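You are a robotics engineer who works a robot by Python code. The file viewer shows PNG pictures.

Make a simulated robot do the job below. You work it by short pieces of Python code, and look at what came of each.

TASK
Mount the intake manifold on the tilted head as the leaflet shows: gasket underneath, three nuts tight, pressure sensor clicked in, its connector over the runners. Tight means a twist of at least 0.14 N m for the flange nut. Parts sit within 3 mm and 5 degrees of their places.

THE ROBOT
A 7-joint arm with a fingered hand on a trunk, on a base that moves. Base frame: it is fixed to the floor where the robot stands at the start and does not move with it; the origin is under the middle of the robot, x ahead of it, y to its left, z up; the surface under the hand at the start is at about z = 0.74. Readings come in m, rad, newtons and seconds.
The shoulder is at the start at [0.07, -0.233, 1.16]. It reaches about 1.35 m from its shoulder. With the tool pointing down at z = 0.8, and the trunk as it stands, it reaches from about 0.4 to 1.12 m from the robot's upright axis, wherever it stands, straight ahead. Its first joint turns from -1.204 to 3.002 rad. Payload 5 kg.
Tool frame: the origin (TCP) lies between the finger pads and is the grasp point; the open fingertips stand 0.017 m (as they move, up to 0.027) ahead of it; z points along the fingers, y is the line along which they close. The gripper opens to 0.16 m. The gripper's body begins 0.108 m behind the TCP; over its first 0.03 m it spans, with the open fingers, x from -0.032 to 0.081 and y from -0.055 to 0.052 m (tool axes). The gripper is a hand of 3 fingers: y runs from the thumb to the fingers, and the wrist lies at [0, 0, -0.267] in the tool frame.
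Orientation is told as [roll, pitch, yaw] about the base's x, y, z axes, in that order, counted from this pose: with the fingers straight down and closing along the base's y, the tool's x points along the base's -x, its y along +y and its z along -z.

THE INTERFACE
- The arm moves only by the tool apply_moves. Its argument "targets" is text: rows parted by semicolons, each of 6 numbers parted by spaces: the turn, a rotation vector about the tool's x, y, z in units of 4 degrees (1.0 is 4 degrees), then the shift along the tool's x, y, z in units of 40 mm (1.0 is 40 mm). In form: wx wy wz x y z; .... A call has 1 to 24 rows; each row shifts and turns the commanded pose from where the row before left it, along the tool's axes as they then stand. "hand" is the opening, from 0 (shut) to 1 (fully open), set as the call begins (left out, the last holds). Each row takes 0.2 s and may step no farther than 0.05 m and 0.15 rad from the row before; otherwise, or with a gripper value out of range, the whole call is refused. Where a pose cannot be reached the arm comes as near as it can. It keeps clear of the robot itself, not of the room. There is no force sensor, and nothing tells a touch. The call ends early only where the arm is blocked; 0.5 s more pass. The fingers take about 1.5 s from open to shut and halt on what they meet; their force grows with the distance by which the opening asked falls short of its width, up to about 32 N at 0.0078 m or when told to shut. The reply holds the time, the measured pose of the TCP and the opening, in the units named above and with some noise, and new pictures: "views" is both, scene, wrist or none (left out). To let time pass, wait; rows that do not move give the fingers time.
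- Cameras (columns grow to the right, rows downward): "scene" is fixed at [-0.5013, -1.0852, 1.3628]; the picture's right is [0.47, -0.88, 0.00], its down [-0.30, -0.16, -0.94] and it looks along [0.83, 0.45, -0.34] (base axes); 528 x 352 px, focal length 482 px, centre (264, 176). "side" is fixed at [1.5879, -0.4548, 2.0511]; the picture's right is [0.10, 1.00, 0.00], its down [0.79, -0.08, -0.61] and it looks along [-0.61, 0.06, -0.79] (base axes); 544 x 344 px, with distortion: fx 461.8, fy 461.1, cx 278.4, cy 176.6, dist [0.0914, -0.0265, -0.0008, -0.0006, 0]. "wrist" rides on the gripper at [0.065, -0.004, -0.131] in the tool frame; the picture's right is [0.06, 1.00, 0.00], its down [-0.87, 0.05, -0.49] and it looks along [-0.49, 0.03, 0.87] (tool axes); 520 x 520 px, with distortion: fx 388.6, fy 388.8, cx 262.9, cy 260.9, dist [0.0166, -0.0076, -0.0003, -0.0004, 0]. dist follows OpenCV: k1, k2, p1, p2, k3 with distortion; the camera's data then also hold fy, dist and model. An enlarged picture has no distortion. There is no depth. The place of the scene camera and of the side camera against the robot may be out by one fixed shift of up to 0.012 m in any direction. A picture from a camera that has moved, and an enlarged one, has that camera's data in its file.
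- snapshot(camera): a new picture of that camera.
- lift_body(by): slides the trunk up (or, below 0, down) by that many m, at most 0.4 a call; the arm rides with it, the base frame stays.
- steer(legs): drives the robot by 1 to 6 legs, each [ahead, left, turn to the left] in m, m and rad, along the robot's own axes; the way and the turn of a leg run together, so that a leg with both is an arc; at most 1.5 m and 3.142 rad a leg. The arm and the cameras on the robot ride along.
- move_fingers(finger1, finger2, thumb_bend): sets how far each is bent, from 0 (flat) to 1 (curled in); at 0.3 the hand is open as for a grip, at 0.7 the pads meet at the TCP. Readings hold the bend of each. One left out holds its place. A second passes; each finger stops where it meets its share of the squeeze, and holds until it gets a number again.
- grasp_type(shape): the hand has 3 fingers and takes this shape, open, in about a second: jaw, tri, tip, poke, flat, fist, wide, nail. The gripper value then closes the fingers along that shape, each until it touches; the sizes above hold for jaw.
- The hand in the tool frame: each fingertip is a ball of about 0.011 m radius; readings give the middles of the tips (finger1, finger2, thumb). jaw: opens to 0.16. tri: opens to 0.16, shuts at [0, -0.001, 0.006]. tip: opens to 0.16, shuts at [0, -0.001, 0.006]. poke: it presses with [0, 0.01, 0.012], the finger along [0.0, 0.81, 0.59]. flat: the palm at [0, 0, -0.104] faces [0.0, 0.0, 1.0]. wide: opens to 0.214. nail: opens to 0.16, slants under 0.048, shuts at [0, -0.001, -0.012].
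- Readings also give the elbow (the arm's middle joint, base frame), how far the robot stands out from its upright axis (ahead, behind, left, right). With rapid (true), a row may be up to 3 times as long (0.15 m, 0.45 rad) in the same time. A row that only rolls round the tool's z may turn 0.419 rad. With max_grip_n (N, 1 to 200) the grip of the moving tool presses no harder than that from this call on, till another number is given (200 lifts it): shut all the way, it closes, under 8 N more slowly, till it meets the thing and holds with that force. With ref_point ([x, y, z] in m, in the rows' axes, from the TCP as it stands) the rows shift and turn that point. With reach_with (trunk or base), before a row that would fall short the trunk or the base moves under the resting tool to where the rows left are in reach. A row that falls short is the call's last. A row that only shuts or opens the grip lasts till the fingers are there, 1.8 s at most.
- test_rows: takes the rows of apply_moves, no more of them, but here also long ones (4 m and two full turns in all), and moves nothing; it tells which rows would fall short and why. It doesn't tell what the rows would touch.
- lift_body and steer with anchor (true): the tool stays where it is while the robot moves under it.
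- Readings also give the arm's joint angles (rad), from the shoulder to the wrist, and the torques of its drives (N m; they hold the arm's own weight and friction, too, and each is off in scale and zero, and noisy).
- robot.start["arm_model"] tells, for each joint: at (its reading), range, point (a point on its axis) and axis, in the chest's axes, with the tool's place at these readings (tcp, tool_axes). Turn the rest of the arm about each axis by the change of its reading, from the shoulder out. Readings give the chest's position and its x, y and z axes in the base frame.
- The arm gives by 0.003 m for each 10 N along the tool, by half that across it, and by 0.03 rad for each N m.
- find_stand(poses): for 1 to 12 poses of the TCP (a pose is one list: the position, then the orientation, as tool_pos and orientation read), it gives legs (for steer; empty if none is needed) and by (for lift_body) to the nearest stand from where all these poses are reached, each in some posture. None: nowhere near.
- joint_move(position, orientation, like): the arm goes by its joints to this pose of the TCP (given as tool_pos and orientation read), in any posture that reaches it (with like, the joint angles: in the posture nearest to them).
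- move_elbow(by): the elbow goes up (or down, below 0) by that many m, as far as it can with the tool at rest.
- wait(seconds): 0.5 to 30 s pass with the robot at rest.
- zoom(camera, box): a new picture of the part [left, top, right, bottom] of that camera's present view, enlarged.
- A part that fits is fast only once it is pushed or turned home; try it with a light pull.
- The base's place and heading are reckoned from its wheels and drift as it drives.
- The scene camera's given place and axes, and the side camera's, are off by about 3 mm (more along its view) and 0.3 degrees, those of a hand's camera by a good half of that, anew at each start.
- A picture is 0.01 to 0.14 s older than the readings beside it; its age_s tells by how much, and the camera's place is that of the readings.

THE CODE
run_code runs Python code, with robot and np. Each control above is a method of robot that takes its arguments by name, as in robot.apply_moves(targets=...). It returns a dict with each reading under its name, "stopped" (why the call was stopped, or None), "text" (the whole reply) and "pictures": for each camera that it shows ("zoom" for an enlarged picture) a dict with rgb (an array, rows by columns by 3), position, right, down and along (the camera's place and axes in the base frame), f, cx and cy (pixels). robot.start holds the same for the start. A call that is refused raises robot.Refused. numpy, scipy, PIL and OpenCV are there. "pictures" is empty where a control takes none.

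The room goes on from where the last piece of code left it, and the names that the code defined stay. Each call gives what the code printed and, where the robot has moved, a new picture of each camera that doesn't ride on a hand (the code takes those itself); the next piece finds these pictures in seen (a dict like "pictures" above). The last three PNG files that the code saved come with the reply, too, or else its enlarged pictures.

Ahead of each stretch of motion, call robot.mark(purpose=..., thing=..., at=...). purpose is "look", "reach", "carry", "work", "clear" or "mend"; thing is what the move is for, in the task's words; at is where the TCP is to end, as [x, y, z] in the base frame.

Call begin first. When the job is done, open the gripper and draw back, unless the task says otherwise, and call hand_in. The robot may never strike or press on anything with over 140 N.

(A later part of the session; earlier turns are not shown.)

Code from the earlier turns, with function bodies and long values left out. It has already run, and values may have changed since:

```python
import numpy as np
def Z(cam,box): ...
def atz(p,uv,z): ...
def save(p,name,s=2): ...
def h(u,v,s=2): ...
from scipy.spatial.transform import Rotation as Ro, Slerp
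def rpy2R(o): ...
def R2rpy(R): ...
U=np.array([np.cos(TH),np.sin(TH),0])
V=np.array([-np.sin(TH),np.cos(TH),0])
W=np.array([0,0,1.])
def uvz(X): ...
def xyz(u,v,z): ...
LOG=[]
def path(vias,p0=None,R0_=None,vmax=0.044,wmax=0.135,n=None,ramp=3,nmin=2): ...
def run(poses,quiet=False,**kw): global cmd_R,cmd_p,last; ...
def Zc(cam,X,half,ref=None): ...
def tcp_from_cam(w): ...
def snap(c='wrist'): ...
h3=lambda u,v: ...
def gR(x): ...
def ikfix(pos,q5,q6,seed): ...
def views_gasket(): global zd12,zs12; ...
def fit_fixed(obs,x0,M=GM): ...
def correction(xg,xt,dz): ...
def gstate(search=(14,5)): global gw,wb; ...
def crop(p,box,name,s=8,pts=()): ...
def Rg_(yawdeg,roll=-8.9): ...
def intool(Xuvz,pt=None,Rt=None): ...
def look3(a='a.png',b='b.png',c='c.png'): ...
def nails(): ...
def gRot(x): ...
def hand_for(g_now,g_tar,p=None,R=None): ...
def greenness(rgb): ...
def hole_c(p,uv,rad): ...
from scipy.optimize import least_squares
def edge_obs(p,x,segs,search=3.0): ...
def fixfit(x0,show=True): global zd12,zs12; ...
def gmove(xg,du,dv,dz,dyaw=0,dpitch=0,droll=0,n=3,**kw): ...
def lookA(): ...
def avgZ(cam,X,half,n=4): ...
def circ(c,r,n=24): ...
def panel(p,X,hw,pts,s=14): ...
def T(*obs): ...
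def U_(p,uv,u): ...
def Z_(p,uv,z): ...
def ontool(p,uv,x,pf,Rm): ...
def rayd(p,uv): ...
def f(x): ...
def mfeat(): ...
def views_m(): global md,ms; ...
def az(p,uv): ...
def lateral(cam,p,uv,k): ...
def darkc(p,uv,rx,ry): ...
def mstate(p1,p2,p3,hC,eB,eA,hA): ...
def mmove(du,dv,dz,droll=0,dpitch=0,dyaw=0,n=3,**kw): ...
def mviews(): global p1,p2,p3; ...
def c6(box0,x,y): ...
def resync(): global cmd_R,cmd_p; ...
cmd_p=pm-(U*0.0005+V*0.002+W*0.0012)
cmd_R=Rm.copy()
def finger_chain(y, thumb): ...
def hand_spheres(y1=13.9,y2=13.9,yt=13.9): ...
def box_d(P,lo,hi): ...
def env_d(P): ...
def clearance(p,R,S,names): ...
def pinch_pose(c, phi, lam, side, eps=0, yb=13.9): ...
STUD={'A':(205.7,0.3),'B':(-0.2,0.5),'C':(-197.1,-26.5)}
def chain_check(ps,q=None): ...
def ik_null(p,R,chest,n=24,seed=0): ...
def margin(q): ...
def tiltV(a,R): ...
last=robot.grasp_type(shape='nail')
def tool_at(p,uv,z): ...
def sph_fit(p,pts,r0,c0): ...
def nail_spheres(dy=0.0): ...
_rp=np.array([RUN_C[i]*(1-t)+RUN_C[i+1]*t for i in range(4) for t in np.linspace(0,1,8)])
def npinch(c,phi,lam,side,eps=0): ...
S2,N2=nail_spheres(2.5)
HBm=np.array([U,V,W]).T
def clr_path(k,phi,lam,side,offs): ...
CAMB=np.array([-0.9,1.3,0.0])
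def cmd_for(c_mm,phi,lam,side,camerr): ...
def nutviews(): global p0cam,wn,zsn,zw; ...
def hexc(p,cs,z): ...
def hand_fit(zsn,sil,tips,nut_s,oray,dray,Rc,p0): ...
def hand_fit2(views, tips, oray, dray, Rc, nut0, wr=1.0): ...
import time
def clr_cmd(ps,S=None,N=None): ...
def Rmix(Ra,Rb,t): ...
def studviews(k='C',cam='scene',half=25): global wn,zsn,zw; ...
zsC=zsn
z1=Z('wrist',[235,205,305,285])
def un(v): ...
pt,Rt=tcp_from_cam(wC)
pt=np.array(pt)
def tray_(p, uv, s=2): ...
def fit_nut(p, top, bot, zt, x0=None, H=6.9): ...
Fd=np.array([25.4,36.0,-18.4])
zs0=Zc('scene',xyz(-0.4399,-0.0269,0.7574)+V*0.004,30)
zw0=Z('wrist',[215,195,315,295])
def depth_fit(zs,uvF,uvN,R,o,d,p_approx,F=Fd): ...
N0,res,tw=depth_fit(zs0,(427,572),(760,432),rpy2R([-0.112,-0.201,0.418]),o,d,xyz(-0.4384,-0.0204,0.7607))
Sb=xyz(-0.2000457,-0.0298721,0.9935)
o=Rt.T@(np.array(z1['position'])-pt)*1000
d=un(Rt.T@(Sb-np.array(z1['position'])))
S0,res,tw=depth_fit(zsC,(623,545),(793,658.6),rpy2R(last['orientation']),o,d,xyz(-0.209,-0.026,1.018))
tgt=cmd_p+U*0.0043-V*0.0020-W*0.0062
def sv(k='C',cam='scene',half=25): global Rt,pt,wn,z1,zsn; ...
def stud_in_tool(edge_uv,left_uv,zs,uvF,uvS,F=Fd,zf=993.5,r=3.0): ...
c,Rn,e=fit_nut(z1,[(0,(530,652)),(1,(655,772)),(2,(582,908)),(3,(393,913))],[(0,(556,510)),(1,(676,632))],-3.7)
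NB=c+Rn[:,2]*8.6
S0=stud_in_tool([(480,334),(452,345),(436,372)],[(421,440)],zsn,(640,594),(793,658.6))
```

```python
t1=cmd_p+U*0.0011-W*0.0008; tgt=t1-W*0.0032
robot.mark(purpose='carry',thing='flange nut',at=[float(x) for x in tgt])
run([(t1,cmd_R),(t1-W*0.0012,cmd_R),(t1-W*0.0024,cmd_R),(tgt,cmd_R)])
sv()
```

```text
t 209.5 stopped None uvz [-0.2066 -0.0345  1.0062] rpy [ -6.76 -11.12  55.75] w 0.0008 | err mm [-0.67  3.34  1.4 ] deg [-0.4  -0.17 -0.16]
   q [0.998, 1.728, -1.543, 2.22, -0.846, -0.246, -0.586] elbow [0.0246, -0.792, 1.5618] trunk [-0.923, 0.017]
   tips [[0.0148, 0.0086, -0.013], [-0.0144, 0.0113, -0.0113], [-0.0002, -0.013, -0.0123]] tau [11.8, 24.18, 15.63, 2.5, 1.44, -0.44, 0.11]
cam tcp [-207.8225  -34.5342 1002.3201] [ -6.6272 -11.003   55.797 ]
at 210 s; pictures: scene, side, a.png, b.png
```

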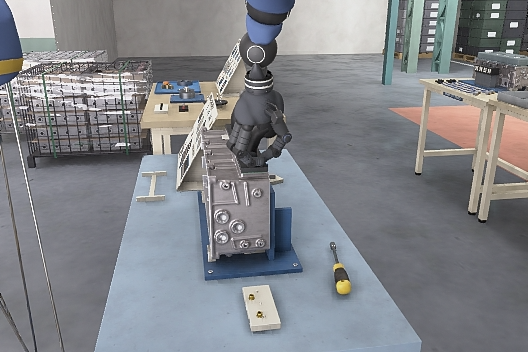

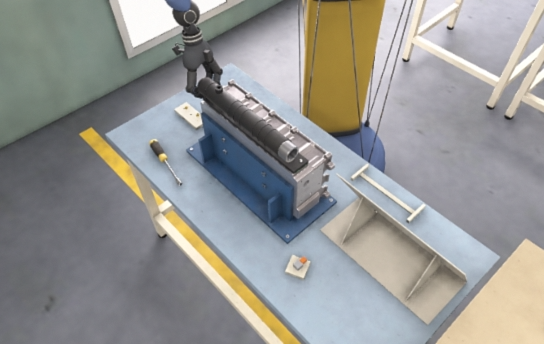

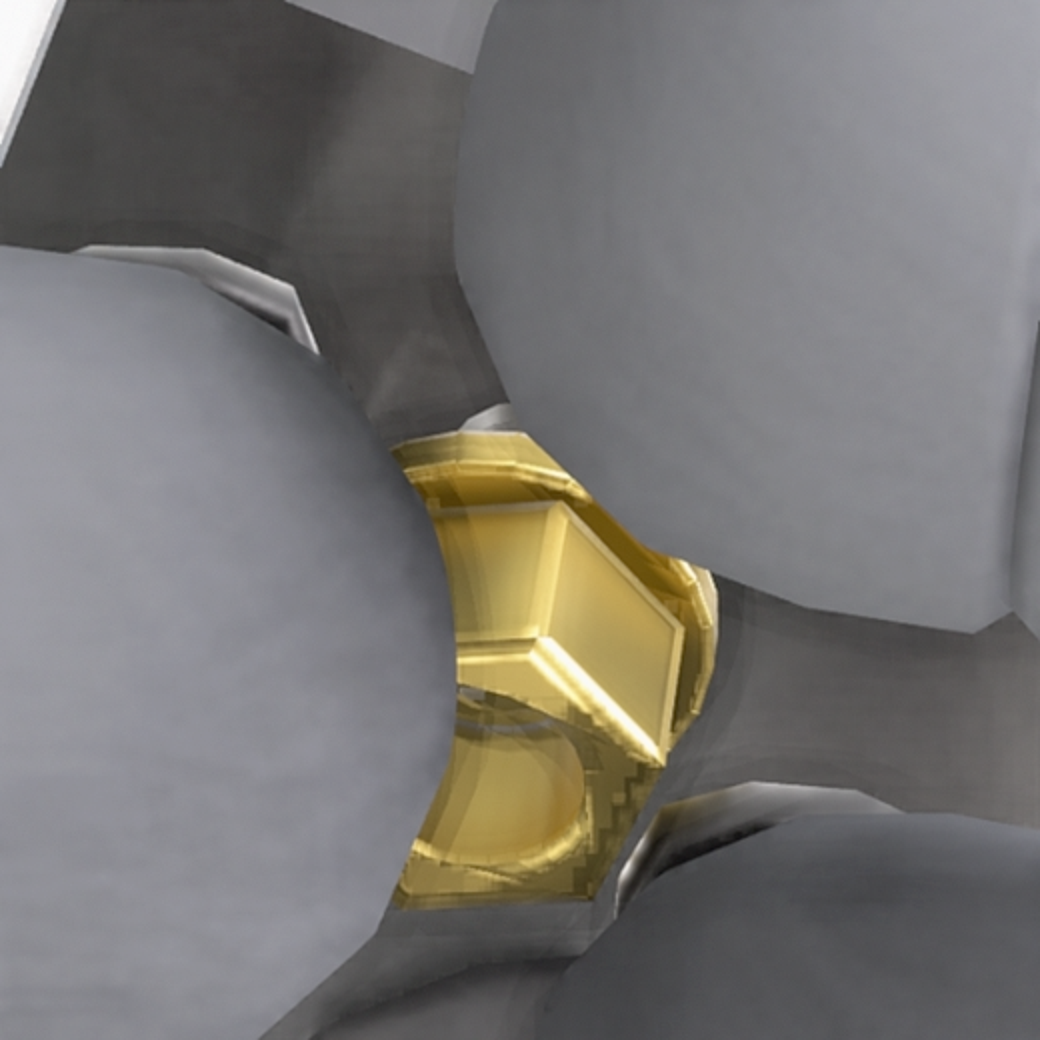

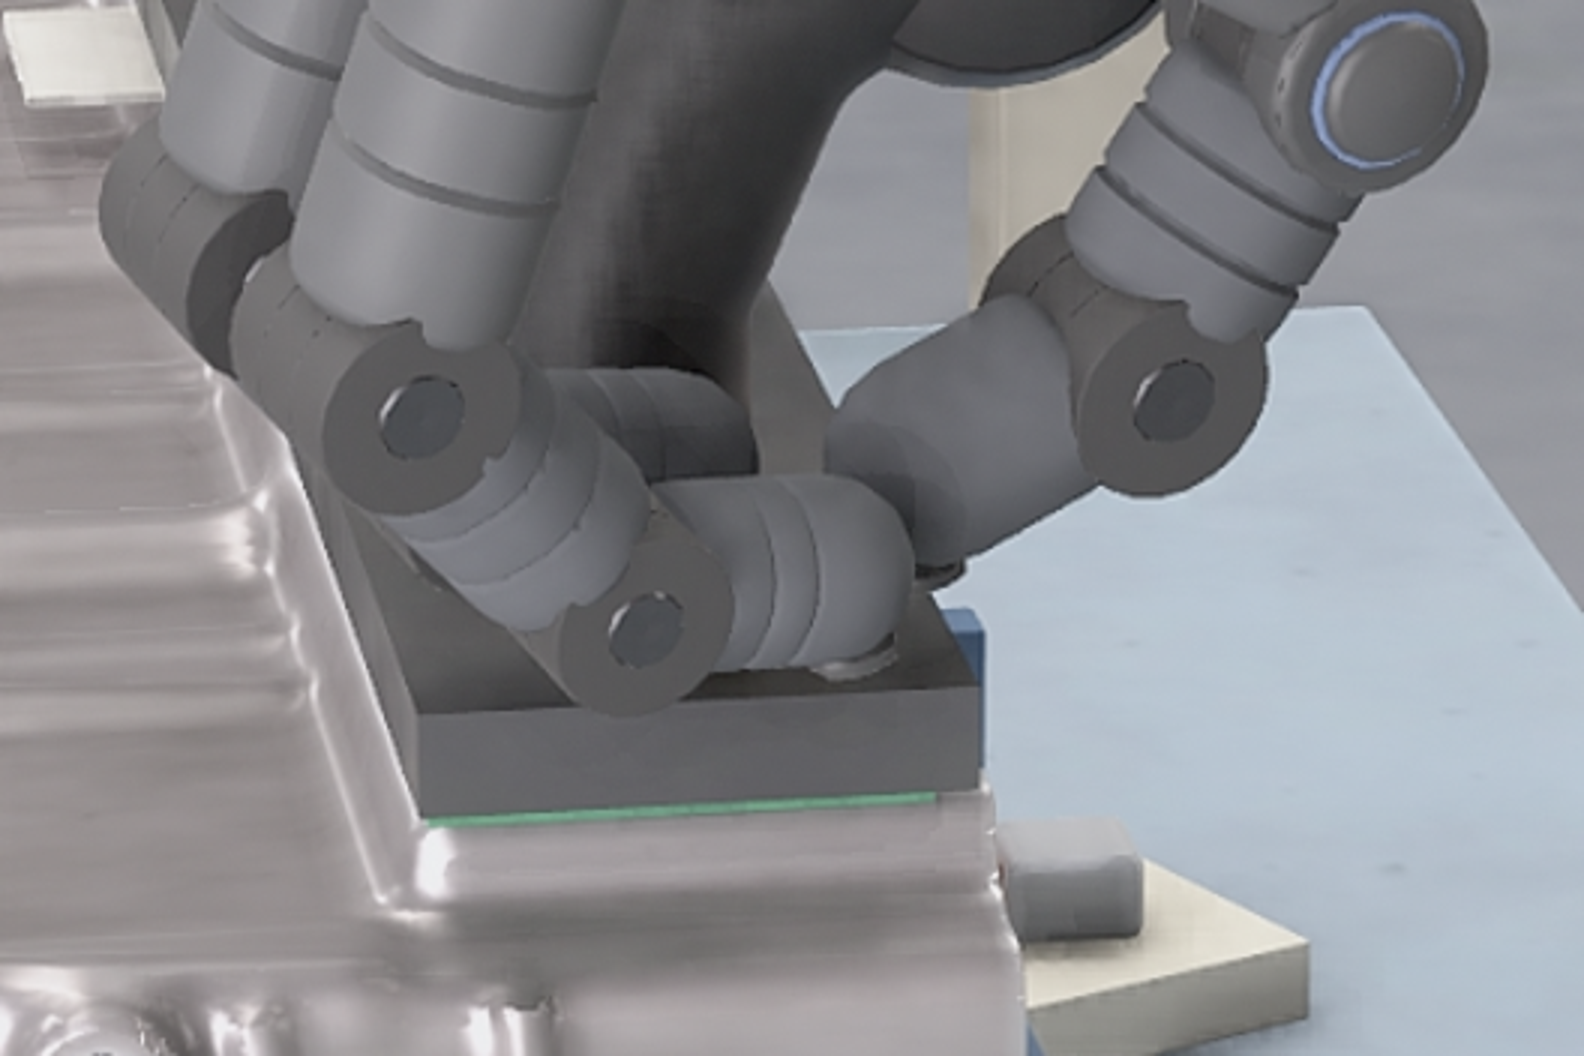

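```python
c,Rn,e=fit_nut(z1,[(0,(538,645)),(1,(664,766)),(2,(592,901)),(3,(398,908))],[(0,(562,501)),(1,(684,625))],-3.7); print(c,HBm.T@Rt@Rn[:,2],e)
# clearance against pinch azimuth and lean, nut 2.5 mm lower
for phi in range(20,141,10):
    row=[]
    for lam in (-40,-30,-20,-13,-5,5):
        p,R=npinch((*STUD['C'],1009.5),phi,lam,-1); cc=clearance(p,R,S2,N2); row.append('%5.1f %s/%s'%(cc[0],cc[1][:3],cc[2]))
    print(phi,' | '.join(row))
```

```text
[-8.6307  1.7231 -3.7   ] [ 0.004  -0.0011 -1.    ] 0.06937641555845196
20 -12.6 run/f20 | -13.9 run/f20 | -15.2 run/f20 | -16.3 run/f20 | -18.1 run/f20 | -20.3 run/f20
30 -11.7 fla/f10 |  -8.4 run/f20 |  -9.8 run/f20 | -11.2 run/f20 | -12.9 run/f20 | -15.1 run/f20
40 -11.7 fla/f10 |  -4.8 fla/f10 |  -5.2 run/f20 |  -6.4 run/f20 |  -8.0 run/f20 | -10.1 run/f20
50  -5.7 fla/f11 |  -2.3 fla/f11 |  -1.2 run/f20 |  -2.3 run/f20 |  -3.7 run/f20 |  -6.0 run/f20
60   0.1 fla/f1n |   2.1 fla/f1n |   1.9 run/f20 |   0.8 run/f20 |  -0.5 run/f20 |  -2.4 run/f20
70   1.9 fla/f1n |   3.8 fla/f1n |   4.7 run/f20 |   3.4 run/f20 |   2.0 run/f20 |  -0.4 ple/th2
80   2.3 fla/f1n |   4.3 fla/f1n |   6.7 run/f2n |   6.2 run/f20 |   1.5 ple/th2 |  -9.7 ple/th2
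90   2.2 fla/f1n |   4.2 fla/f1n |   5.7 ple/th2 |   0.5 ple/th2 |  -7.9 ple/th2 | -21.2 ple/th2
100   1.7 fla/f1n |   3.7 fla/f1n |  -2.5 ple/th2 |  -9.1 ple/th2 | -14.2 ple/th2 | -25.5 ple/th2
110   0.7 fla/f1n |  -2.6 ple/th2 | -10.4 ple/th2 | -16.4 ple/th2 | -25.0 ple/th2 | -30.5 ple/th2
120  -1.0 ple/th2 |  -8.2 ple/th2 | -17.3 ple/th2 | -25.2 ple/th2 | -30.5 ple/th2 | -35.5 ple/th2
130  -5.2 ple/th2 | -14.6 ple/th2 | -24.2 ple/th2 | -30.3 ple/th2 | -37.2 ple/th2 | -35.7 ple/th2
140  -9.9 ple/th2 | -19.0 ple/th2 | -29.4 ple/th2 | -36.6 ple/th2 | -38.0 ple/th2 | -27.5 ple/th2
at 210 s; pictures: none, as the robot has not moved
```

```python
def about(p,R,c,ang,dz=0):
    Rz=Ro.from_rotvec([0,0,np.radians(ang)]).as_matrix(); return c+Rz@(p-c)+W*dz, Rz@R
cN=cmd_p+cmd_R@(np.array([-8.15,-0.2,-0.8])/1000)
ps=[about(cmd_p,cmd_R,cN,a,dz) for a,dz in ((0,-0.0008),(-2,-0.0015),(-6,-0.002),(-10,-0.002),(-12,-0.002))]
robot.mark(purpose='work',thing='flange nut',at=[float(x) for x in ps[-1][0]])
run(ps); sv()
```

```text
t 210.8 stopped None uvz [-0.2062 -0.0319  1.0042] rpy [ -6.53 -11.29  44.  ] w 0.0005 | err mm [0.1  4.29 1.4 ] deg [-0.14 -0.06  0.14]
   q [0.988, 1.723, -1.545, 2.243, -0.843, -0.309, -0.37] elbow [0.0316, -0.7959, 1.5612] trunk [-0.923, 0.017]
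   tips [[0.0148, 0.0086, -0.013], [-0.0141, 0.013, -0.0109], [-0.0002, -0.013, -0.0123]] tau [9.5, 21.24, 14.52, 5.21, 1.34, -0.42, 0.24]
cam tcp [-206.2899  -34.248  1001.6772] [ -6.492  -11.185   43.9787]
at 211 s; pictures: scene, side, a.png, b.png
```

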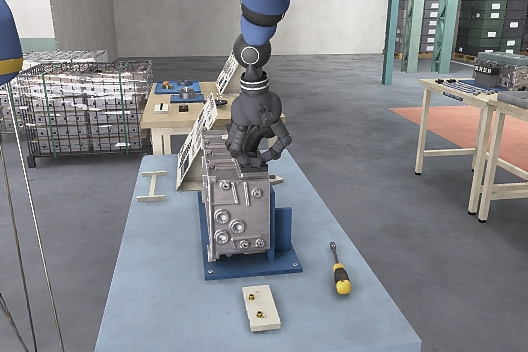

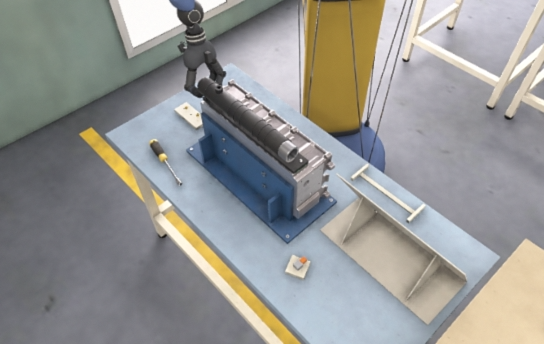

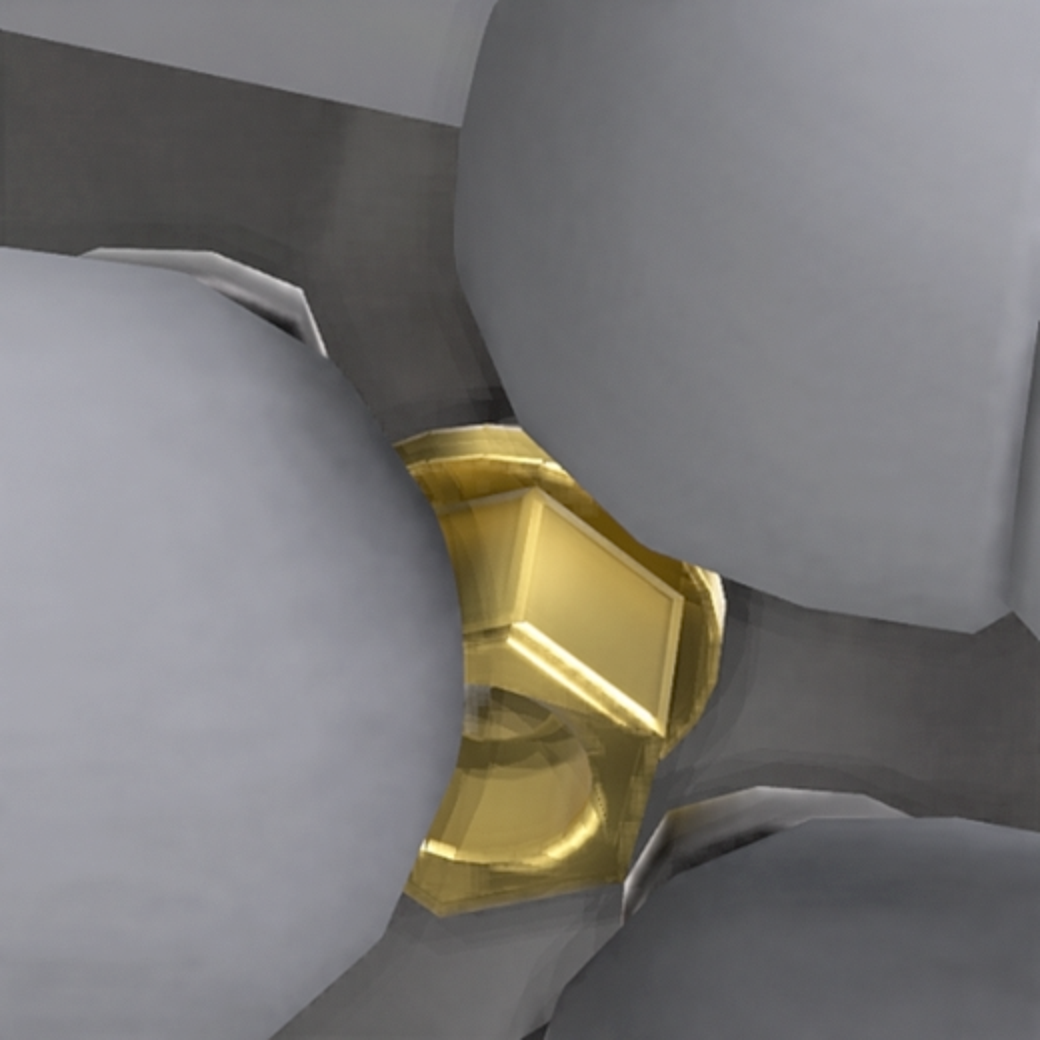

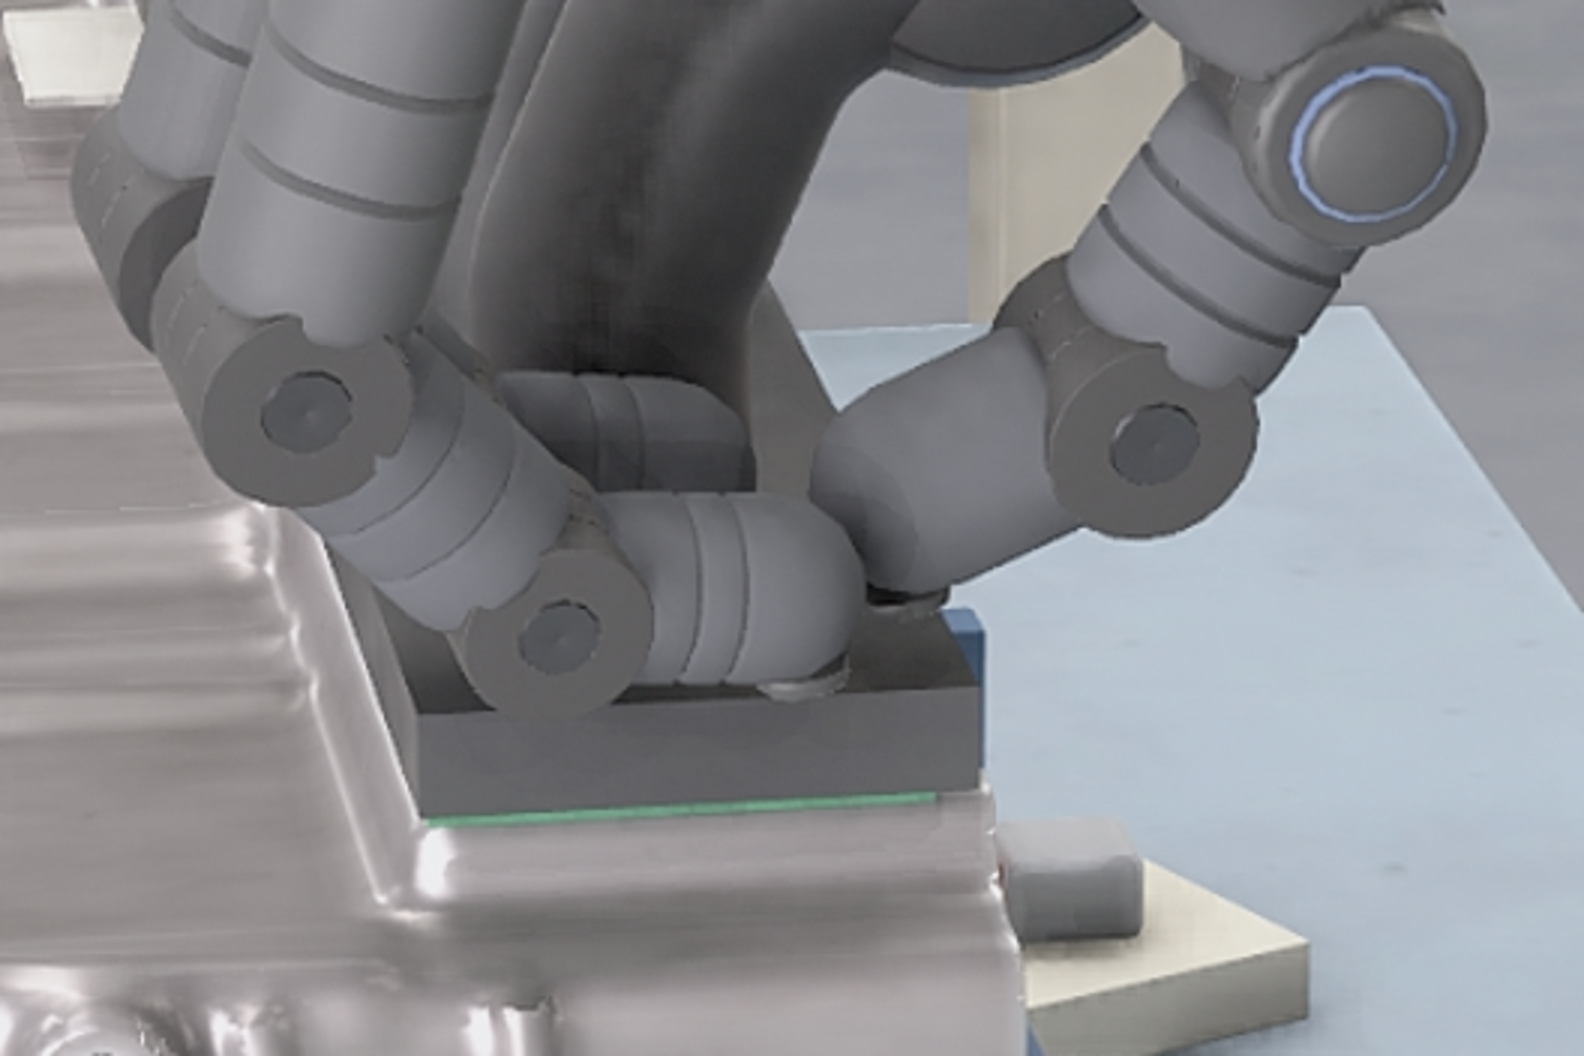

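```python
c2,Rn2,e=fit_nut(z1,[(0,(515,628)),(1,(662,737)),(2,(625,882)),(3,(440,915))],[(0,(535,487)),(1,(684,598))],-3.7); print(c2,HBm.T@Rt@Rn2[:,2],e)
def az(v): v=HBm.T@v; return np.degrees(np.arctan2(v[1],v[0]))
R_a=rpy2R(LOG[-2]['orientation']); R_b=rpy2R(LOG[-1]['orientation'])
print('az',az(R_a@Rn[:,0]),az(R_b@Rn2[:,0]))
print('reading', uvz(np.array(LOG[-2]['tool_pos'])+R_a@c/1000)*1000, uvz(np.array(LOG[-1]['tool_pos'])+R_b@c2/1000)*1000)
for (uvF,R_,c_) in (((640,594),rpy2R(LOG[-3]['orientation']),np.array([-8.86,1.5,-3.7])),((647,630),R_a,c),((560,637),R_b,c2)):
    os_=np.array(zsn['position']); dF=un(rayd(zsn,h3(*uvF))); Fw=os_+dF*((xyz(-0.2045,-0.03,1.009)+R_@Fd/1000-os_)@dF)
    print(uvz(Fw+R_@(c_-Fd)/1000)*1000)
print(uvz(atz(zsn,h3(793,658.6),0.999))*1000)
zz=Zc('side',xyz(-0.197,-0.0265,1.01),20); save(zz,'c.png',2)
```

```text
[-8.4849  1.9573 -3.7   ] [ 0.0231 -0.0027 -0.9997] 0.06376033137497077
az -179.6139225139453 178.84244612592235
reading [-199.9171  -29.9426 1011.2702] [-198.883   -28.647  1009.2473]
[-196.1437  -26.6413 1018.5812]
[-197.7051  -27.0449 1014.9067]
[-197.7077  -26.9044 1012.5837]
[-197.1371  -26.5323  999.    ]
at 211 s; pictures: c.png
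```

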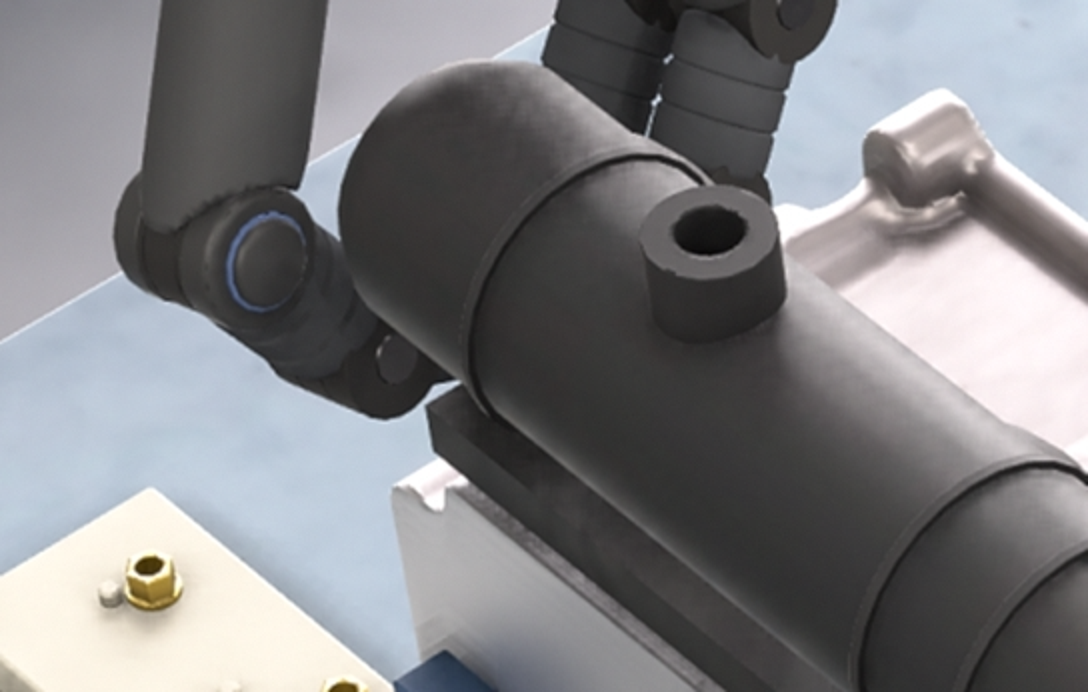

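```python
ps=[(cmd_p-W*d,cmd_R) for d in (0.001,0.002,0.0025)]
robot.mark(purpose='work',thing='flange nut',at=[float(x) for x in ps[-1][0]])
run(ps); sv()
```

```text
t 211.5 stopped None uvz [-0.2053 -0.0316  1.0009] rpy [ -6.65 -11.29  44.  ] w 0.0008 | err mm [0.98 4.63 0.6 ] deg [-0.22 -0.13  0.12]
   q [0.984, 1.721, -1.546, 2.241, -0.836, -0.312, -0.374] elbow [0.0295, -0.7918, 1.5616] trunk [-0.923, 0.017]
   tips [[0.0148, 0.0086, -0.013], [-0.0151, 0.012, -0.0121], [-0.0002, -0.013, -0.0123]] tau [8.78, 21.56, 11.65, 5.54, 1.0, 0.11, -0.13]
cam tcp [-206.3405  -31.9695  997.7818] [ -6.4814 -11.1249  44.0996]
at 212 s; pictures: scene, side, a.png, b.png
```

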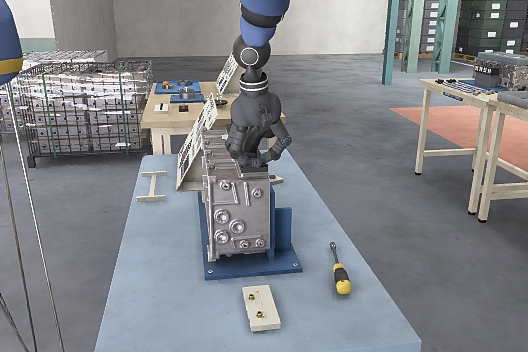

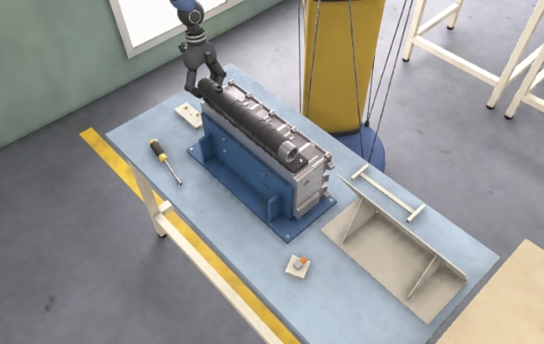

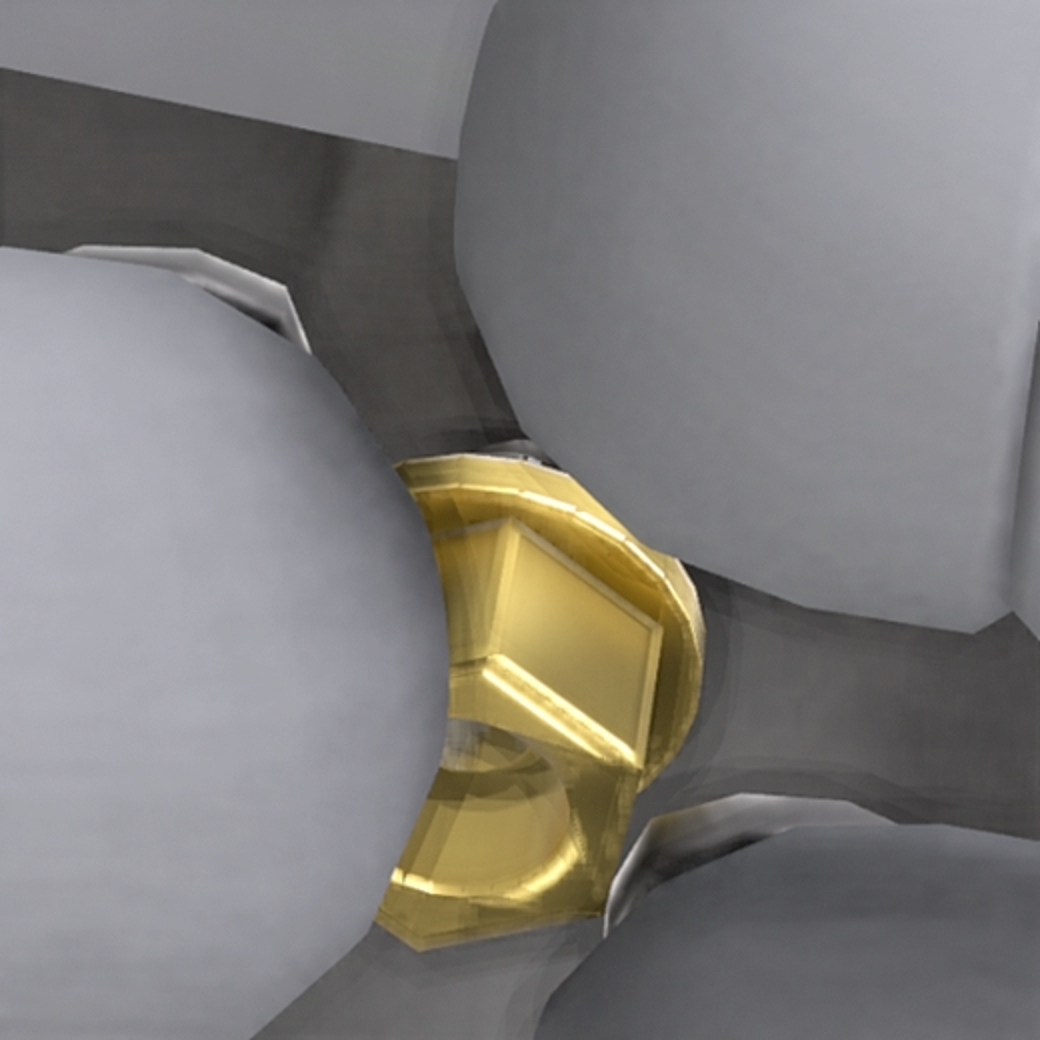

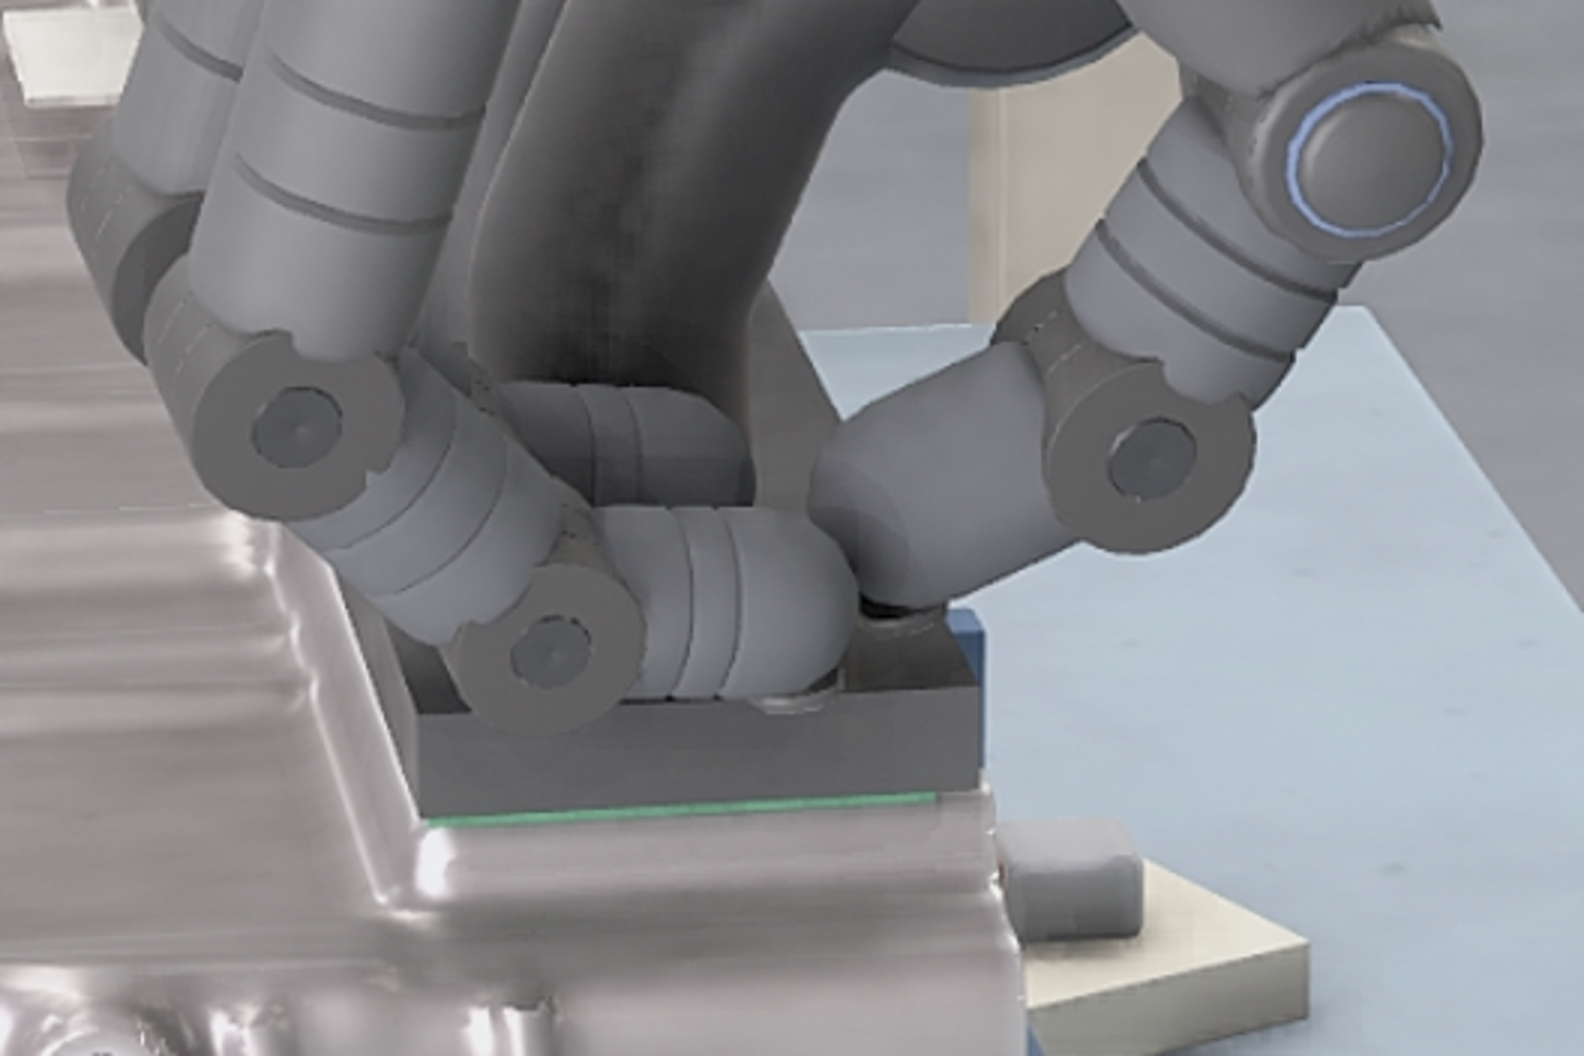

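```python
import itertools
print(_rp[::6])
def clr_sub(p,R,S,N,mask): 
    return clearance(p,R,S[mask],[n for n,m in zip(N,mask) if m])
Sx,Nx=nail_spheres(dy=1.0)
res=[]
t0=time.time()
for side in (1,-1):
    idle='f2' if side==1 else 'f1'
    m_all=np.ones(len(Nx),bool); m_no=np.array([not n.startswith(idle) for n in Nx])
    for phi in range(0,360,10):
        for lam in range(-80,81,10):
            for eps in (-20,-10,0,10,20):
                p,R=npinch((*STUD['B'],1010.5),phi,lam,side,eps)
                if R[1,2]>0.2: continue
                P=p+Sx[:,:3]@R.T; e=env_d(P); D=np.min([d for d in e.values()],0)-Sx[:,3]
                res.append((D.min(),D[m_no].min(),side,phi,lam,eps))
res=np.array(res); print(time.time()-t0)
for col in (0,1):
  for em in (0,10,20):
    rr=res[np.abs(res[:,5])<=em]; print('col',col,'eps<=',em); print(np.round(rr[np.argsort(-rr[:,col])[:6]],1))
```

```text
[[ -11.      999.    ]
 [ -11.     1029.    ]
 [ -17.2857 1050.    ]
 [ -25.4286 1066.2857]
 [ -34.     1077.    ]
 [ -50.2857 1085.5714]]
4.849342107772827
col 0 eps<= 0
[[ -1.3  -1.3   1.   10.  -60.    0. ]
 [ -1.3  -1.3  -1.  170.   60.    0. ]
 [ -1.3  -1.3   1.   10.  -50.    0. ]
 [ -1.4  -1.2  -1.  170.   50.    0. ]
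 [ -3.6  -3.6   1.    0.  -60.    0. ]
 [ -3.8  -3.8  -1.  180.   60.    0. ]]
col 0 eps<= 10
[[ -1.3  -1.3  -1.  170.   60.    0. ]
 [ -1.3  -1.3   1.   10.  -60.    0. ]
 [ -1.3  -1.3   1.   10.  -50.    0. ]
 [ -1.4  -1.4  -1.  170.   70.  -10. ]
 [ -1.4  -1.2  -1.  170.   50.    0. ]
 [ -1.5  -1.5   1.   10.  -70.  -10. ]]
col 0 eps<= 20
[[ -0.9  -0.9  -1.  170.   70.  -20. ]
 [ -1.1  -1.1   1.   10.  -70.  -20. ]
 [ -1.3  -1.3  -1.  170.   60.    0. ]
 [ -1.3  -1.3   1.   10.  -60.    0. ]
 [ -1.3  -1.3   1.   10.  -50.    0. ]
 [ -1.4  -1.4  -1.  170.   70.  -10. ]]
col 1 eps<= 0
[[ -4.4  -0.5   1.  190.   50.    0. ]
 [ -4.4  -0.7  -1.  350.  -50.    0. ]
 [ -1.4  -1.2  -1.  170.   50.    0. ]
 [ -1.3  -1.3  -1.  170.   60.    0. ]
 [ -1.3  -1.3   1.   10.  -60.    0. ]
 [ -1.3  -1.3   1.   10.  -50.    0. ]]
col 1 eps<= 10
[[ -6.2   0.6  -1.  350.  -60.   10. ]
 [ -6.2   0.5   1.  190.   60.   10. ]
 [ -8.6  -0.2  -1.  350.  -70.   10. ]
 [ -8.6  -0.3   1.  190.   70.   10. ]
 [ -4.4  -0.5   1.  190.   50.    0. ]
 [ -2.5  -0.7  -1.  170.   60.  -10. ]]
col 1 eps<= 20
[[ -6.2   0.6  -1.  350.  -60.   10. ]
 [ -6.2   0.5   1.  190.   60.   10. ]
 [ -7.2   0.   -1.  170.   60.  -20. ]
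 [ -7.   -0.1   1.   10.  -60.  -20. ]
 [ -8.6  -0.2  -1.  350.  -70.   10. ]
 [ -8.6  -0.3   1.  190.   70.   10. ]]
at 212 s; pictures: none, as the robot has not moved
```

```python
def onz(p,uv,z,s=2):
    o,d=tray_(p,uv,s); return o+d*(z-o[2])/d[2]-CAMB
for z in (-2,-1,0):
    print('z',z)
    for nm,pts in (('thumb',[(72,249),(198,248),(287,288),(312,352)]),('f2',[(605,935),(610,890),(645,822),(738,794),(843,800),(893,822)])):
        Q=np.array([onz(z1,c,z)[:2] for c in pts]); print(nm,np.round(Q,1).tolist())
        s=least_squares(lambda x:np.hypot(*(Q-x[:2]).T)-x[2],[*Q.mean(0)+np.array([-4,0]),6]); print('  circle',s.x,np.round(s.fun,2))
nrm=Rn@np.array([np.cos(np.pi/2),np.sin(np.pi/2),0]); print('flat normal in tool',nrm,np.degrees(np.arctan2(nrm[0],nrm[1])))
print(last['fingertips'])
zz=avgZ('scene',xyz(-0.21,-0.03,1.01),12,3); q=dict(zz); q['rgb']=(255*(zz['rgb']/255)**0.6).astype(np.uint8); save(q,'b.png',3)
```

```text
z -2
thumb [[7.7, -11.6], [7.9, -8.1], [6.8, -5.6], [4.9, -4.8]]
  circle [ 3.3703 -9.2911  4.843 ] [ 0.05 -0.16  0.22 -0.1 ]
f2 [[-13.8, 5.0], [-12.2, 5.0], [-9.8, 5.8], [-8.7, 8.5], [-8.7, 11.6], [-9.3, 13.2]]
  circle [-13.2722   9.8442   5.0055] [-0.09 -0.03  0.3  -0.22 -0.1   0.13]
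z -1
thumb [[7.2, -11.7], [7.5, -8.2], [6.4, -5.6], [4.4, -4.8]]
  circle [ 2.8856 -9.322   4.8806] [ 0.05 -0.16  0.22 -0.1 ]
f2 [[-14.4, 5.0], [-12.8, 5.1], [-10.4, 5.9], [-9.3, 8.6], [-9.3, 11.7], [-9.9, 13.3]]
  circle [-13.8859   9.9616   5.0443] [-0.09 -0.03  0.3  -0.22 -0.1   0.13]
z 0
thumb [[6.8, -11.7], [7.0, -8.2], [5.9, -5.6], [4.0, -4.8]]
  circle [ 2.4009 -9.353   4.9181] [ 0.05 -0.16  0.22 -0.1 ]
f2 [[-15.0, 5.1], [-13.4, 5.1], [-11.0, 6.0], [-9.8, 8.7], [-9.8, 11.9], [-10.5, 13.4]]
  circle [-14.4996  10.079    5.0831] [-0.09 -0.03  0.3  -0.22 -0.1   0.13]
flat normal in tool [-0.3054  0.9509 -0.0496] -17.803099863357726
[[0.0148, 0.0086, -0.013], [-0.0151, 0.012, -0.0121], [-0.0002, -0.013, -0.0123]]
at 212 s; pictures: b.png
```

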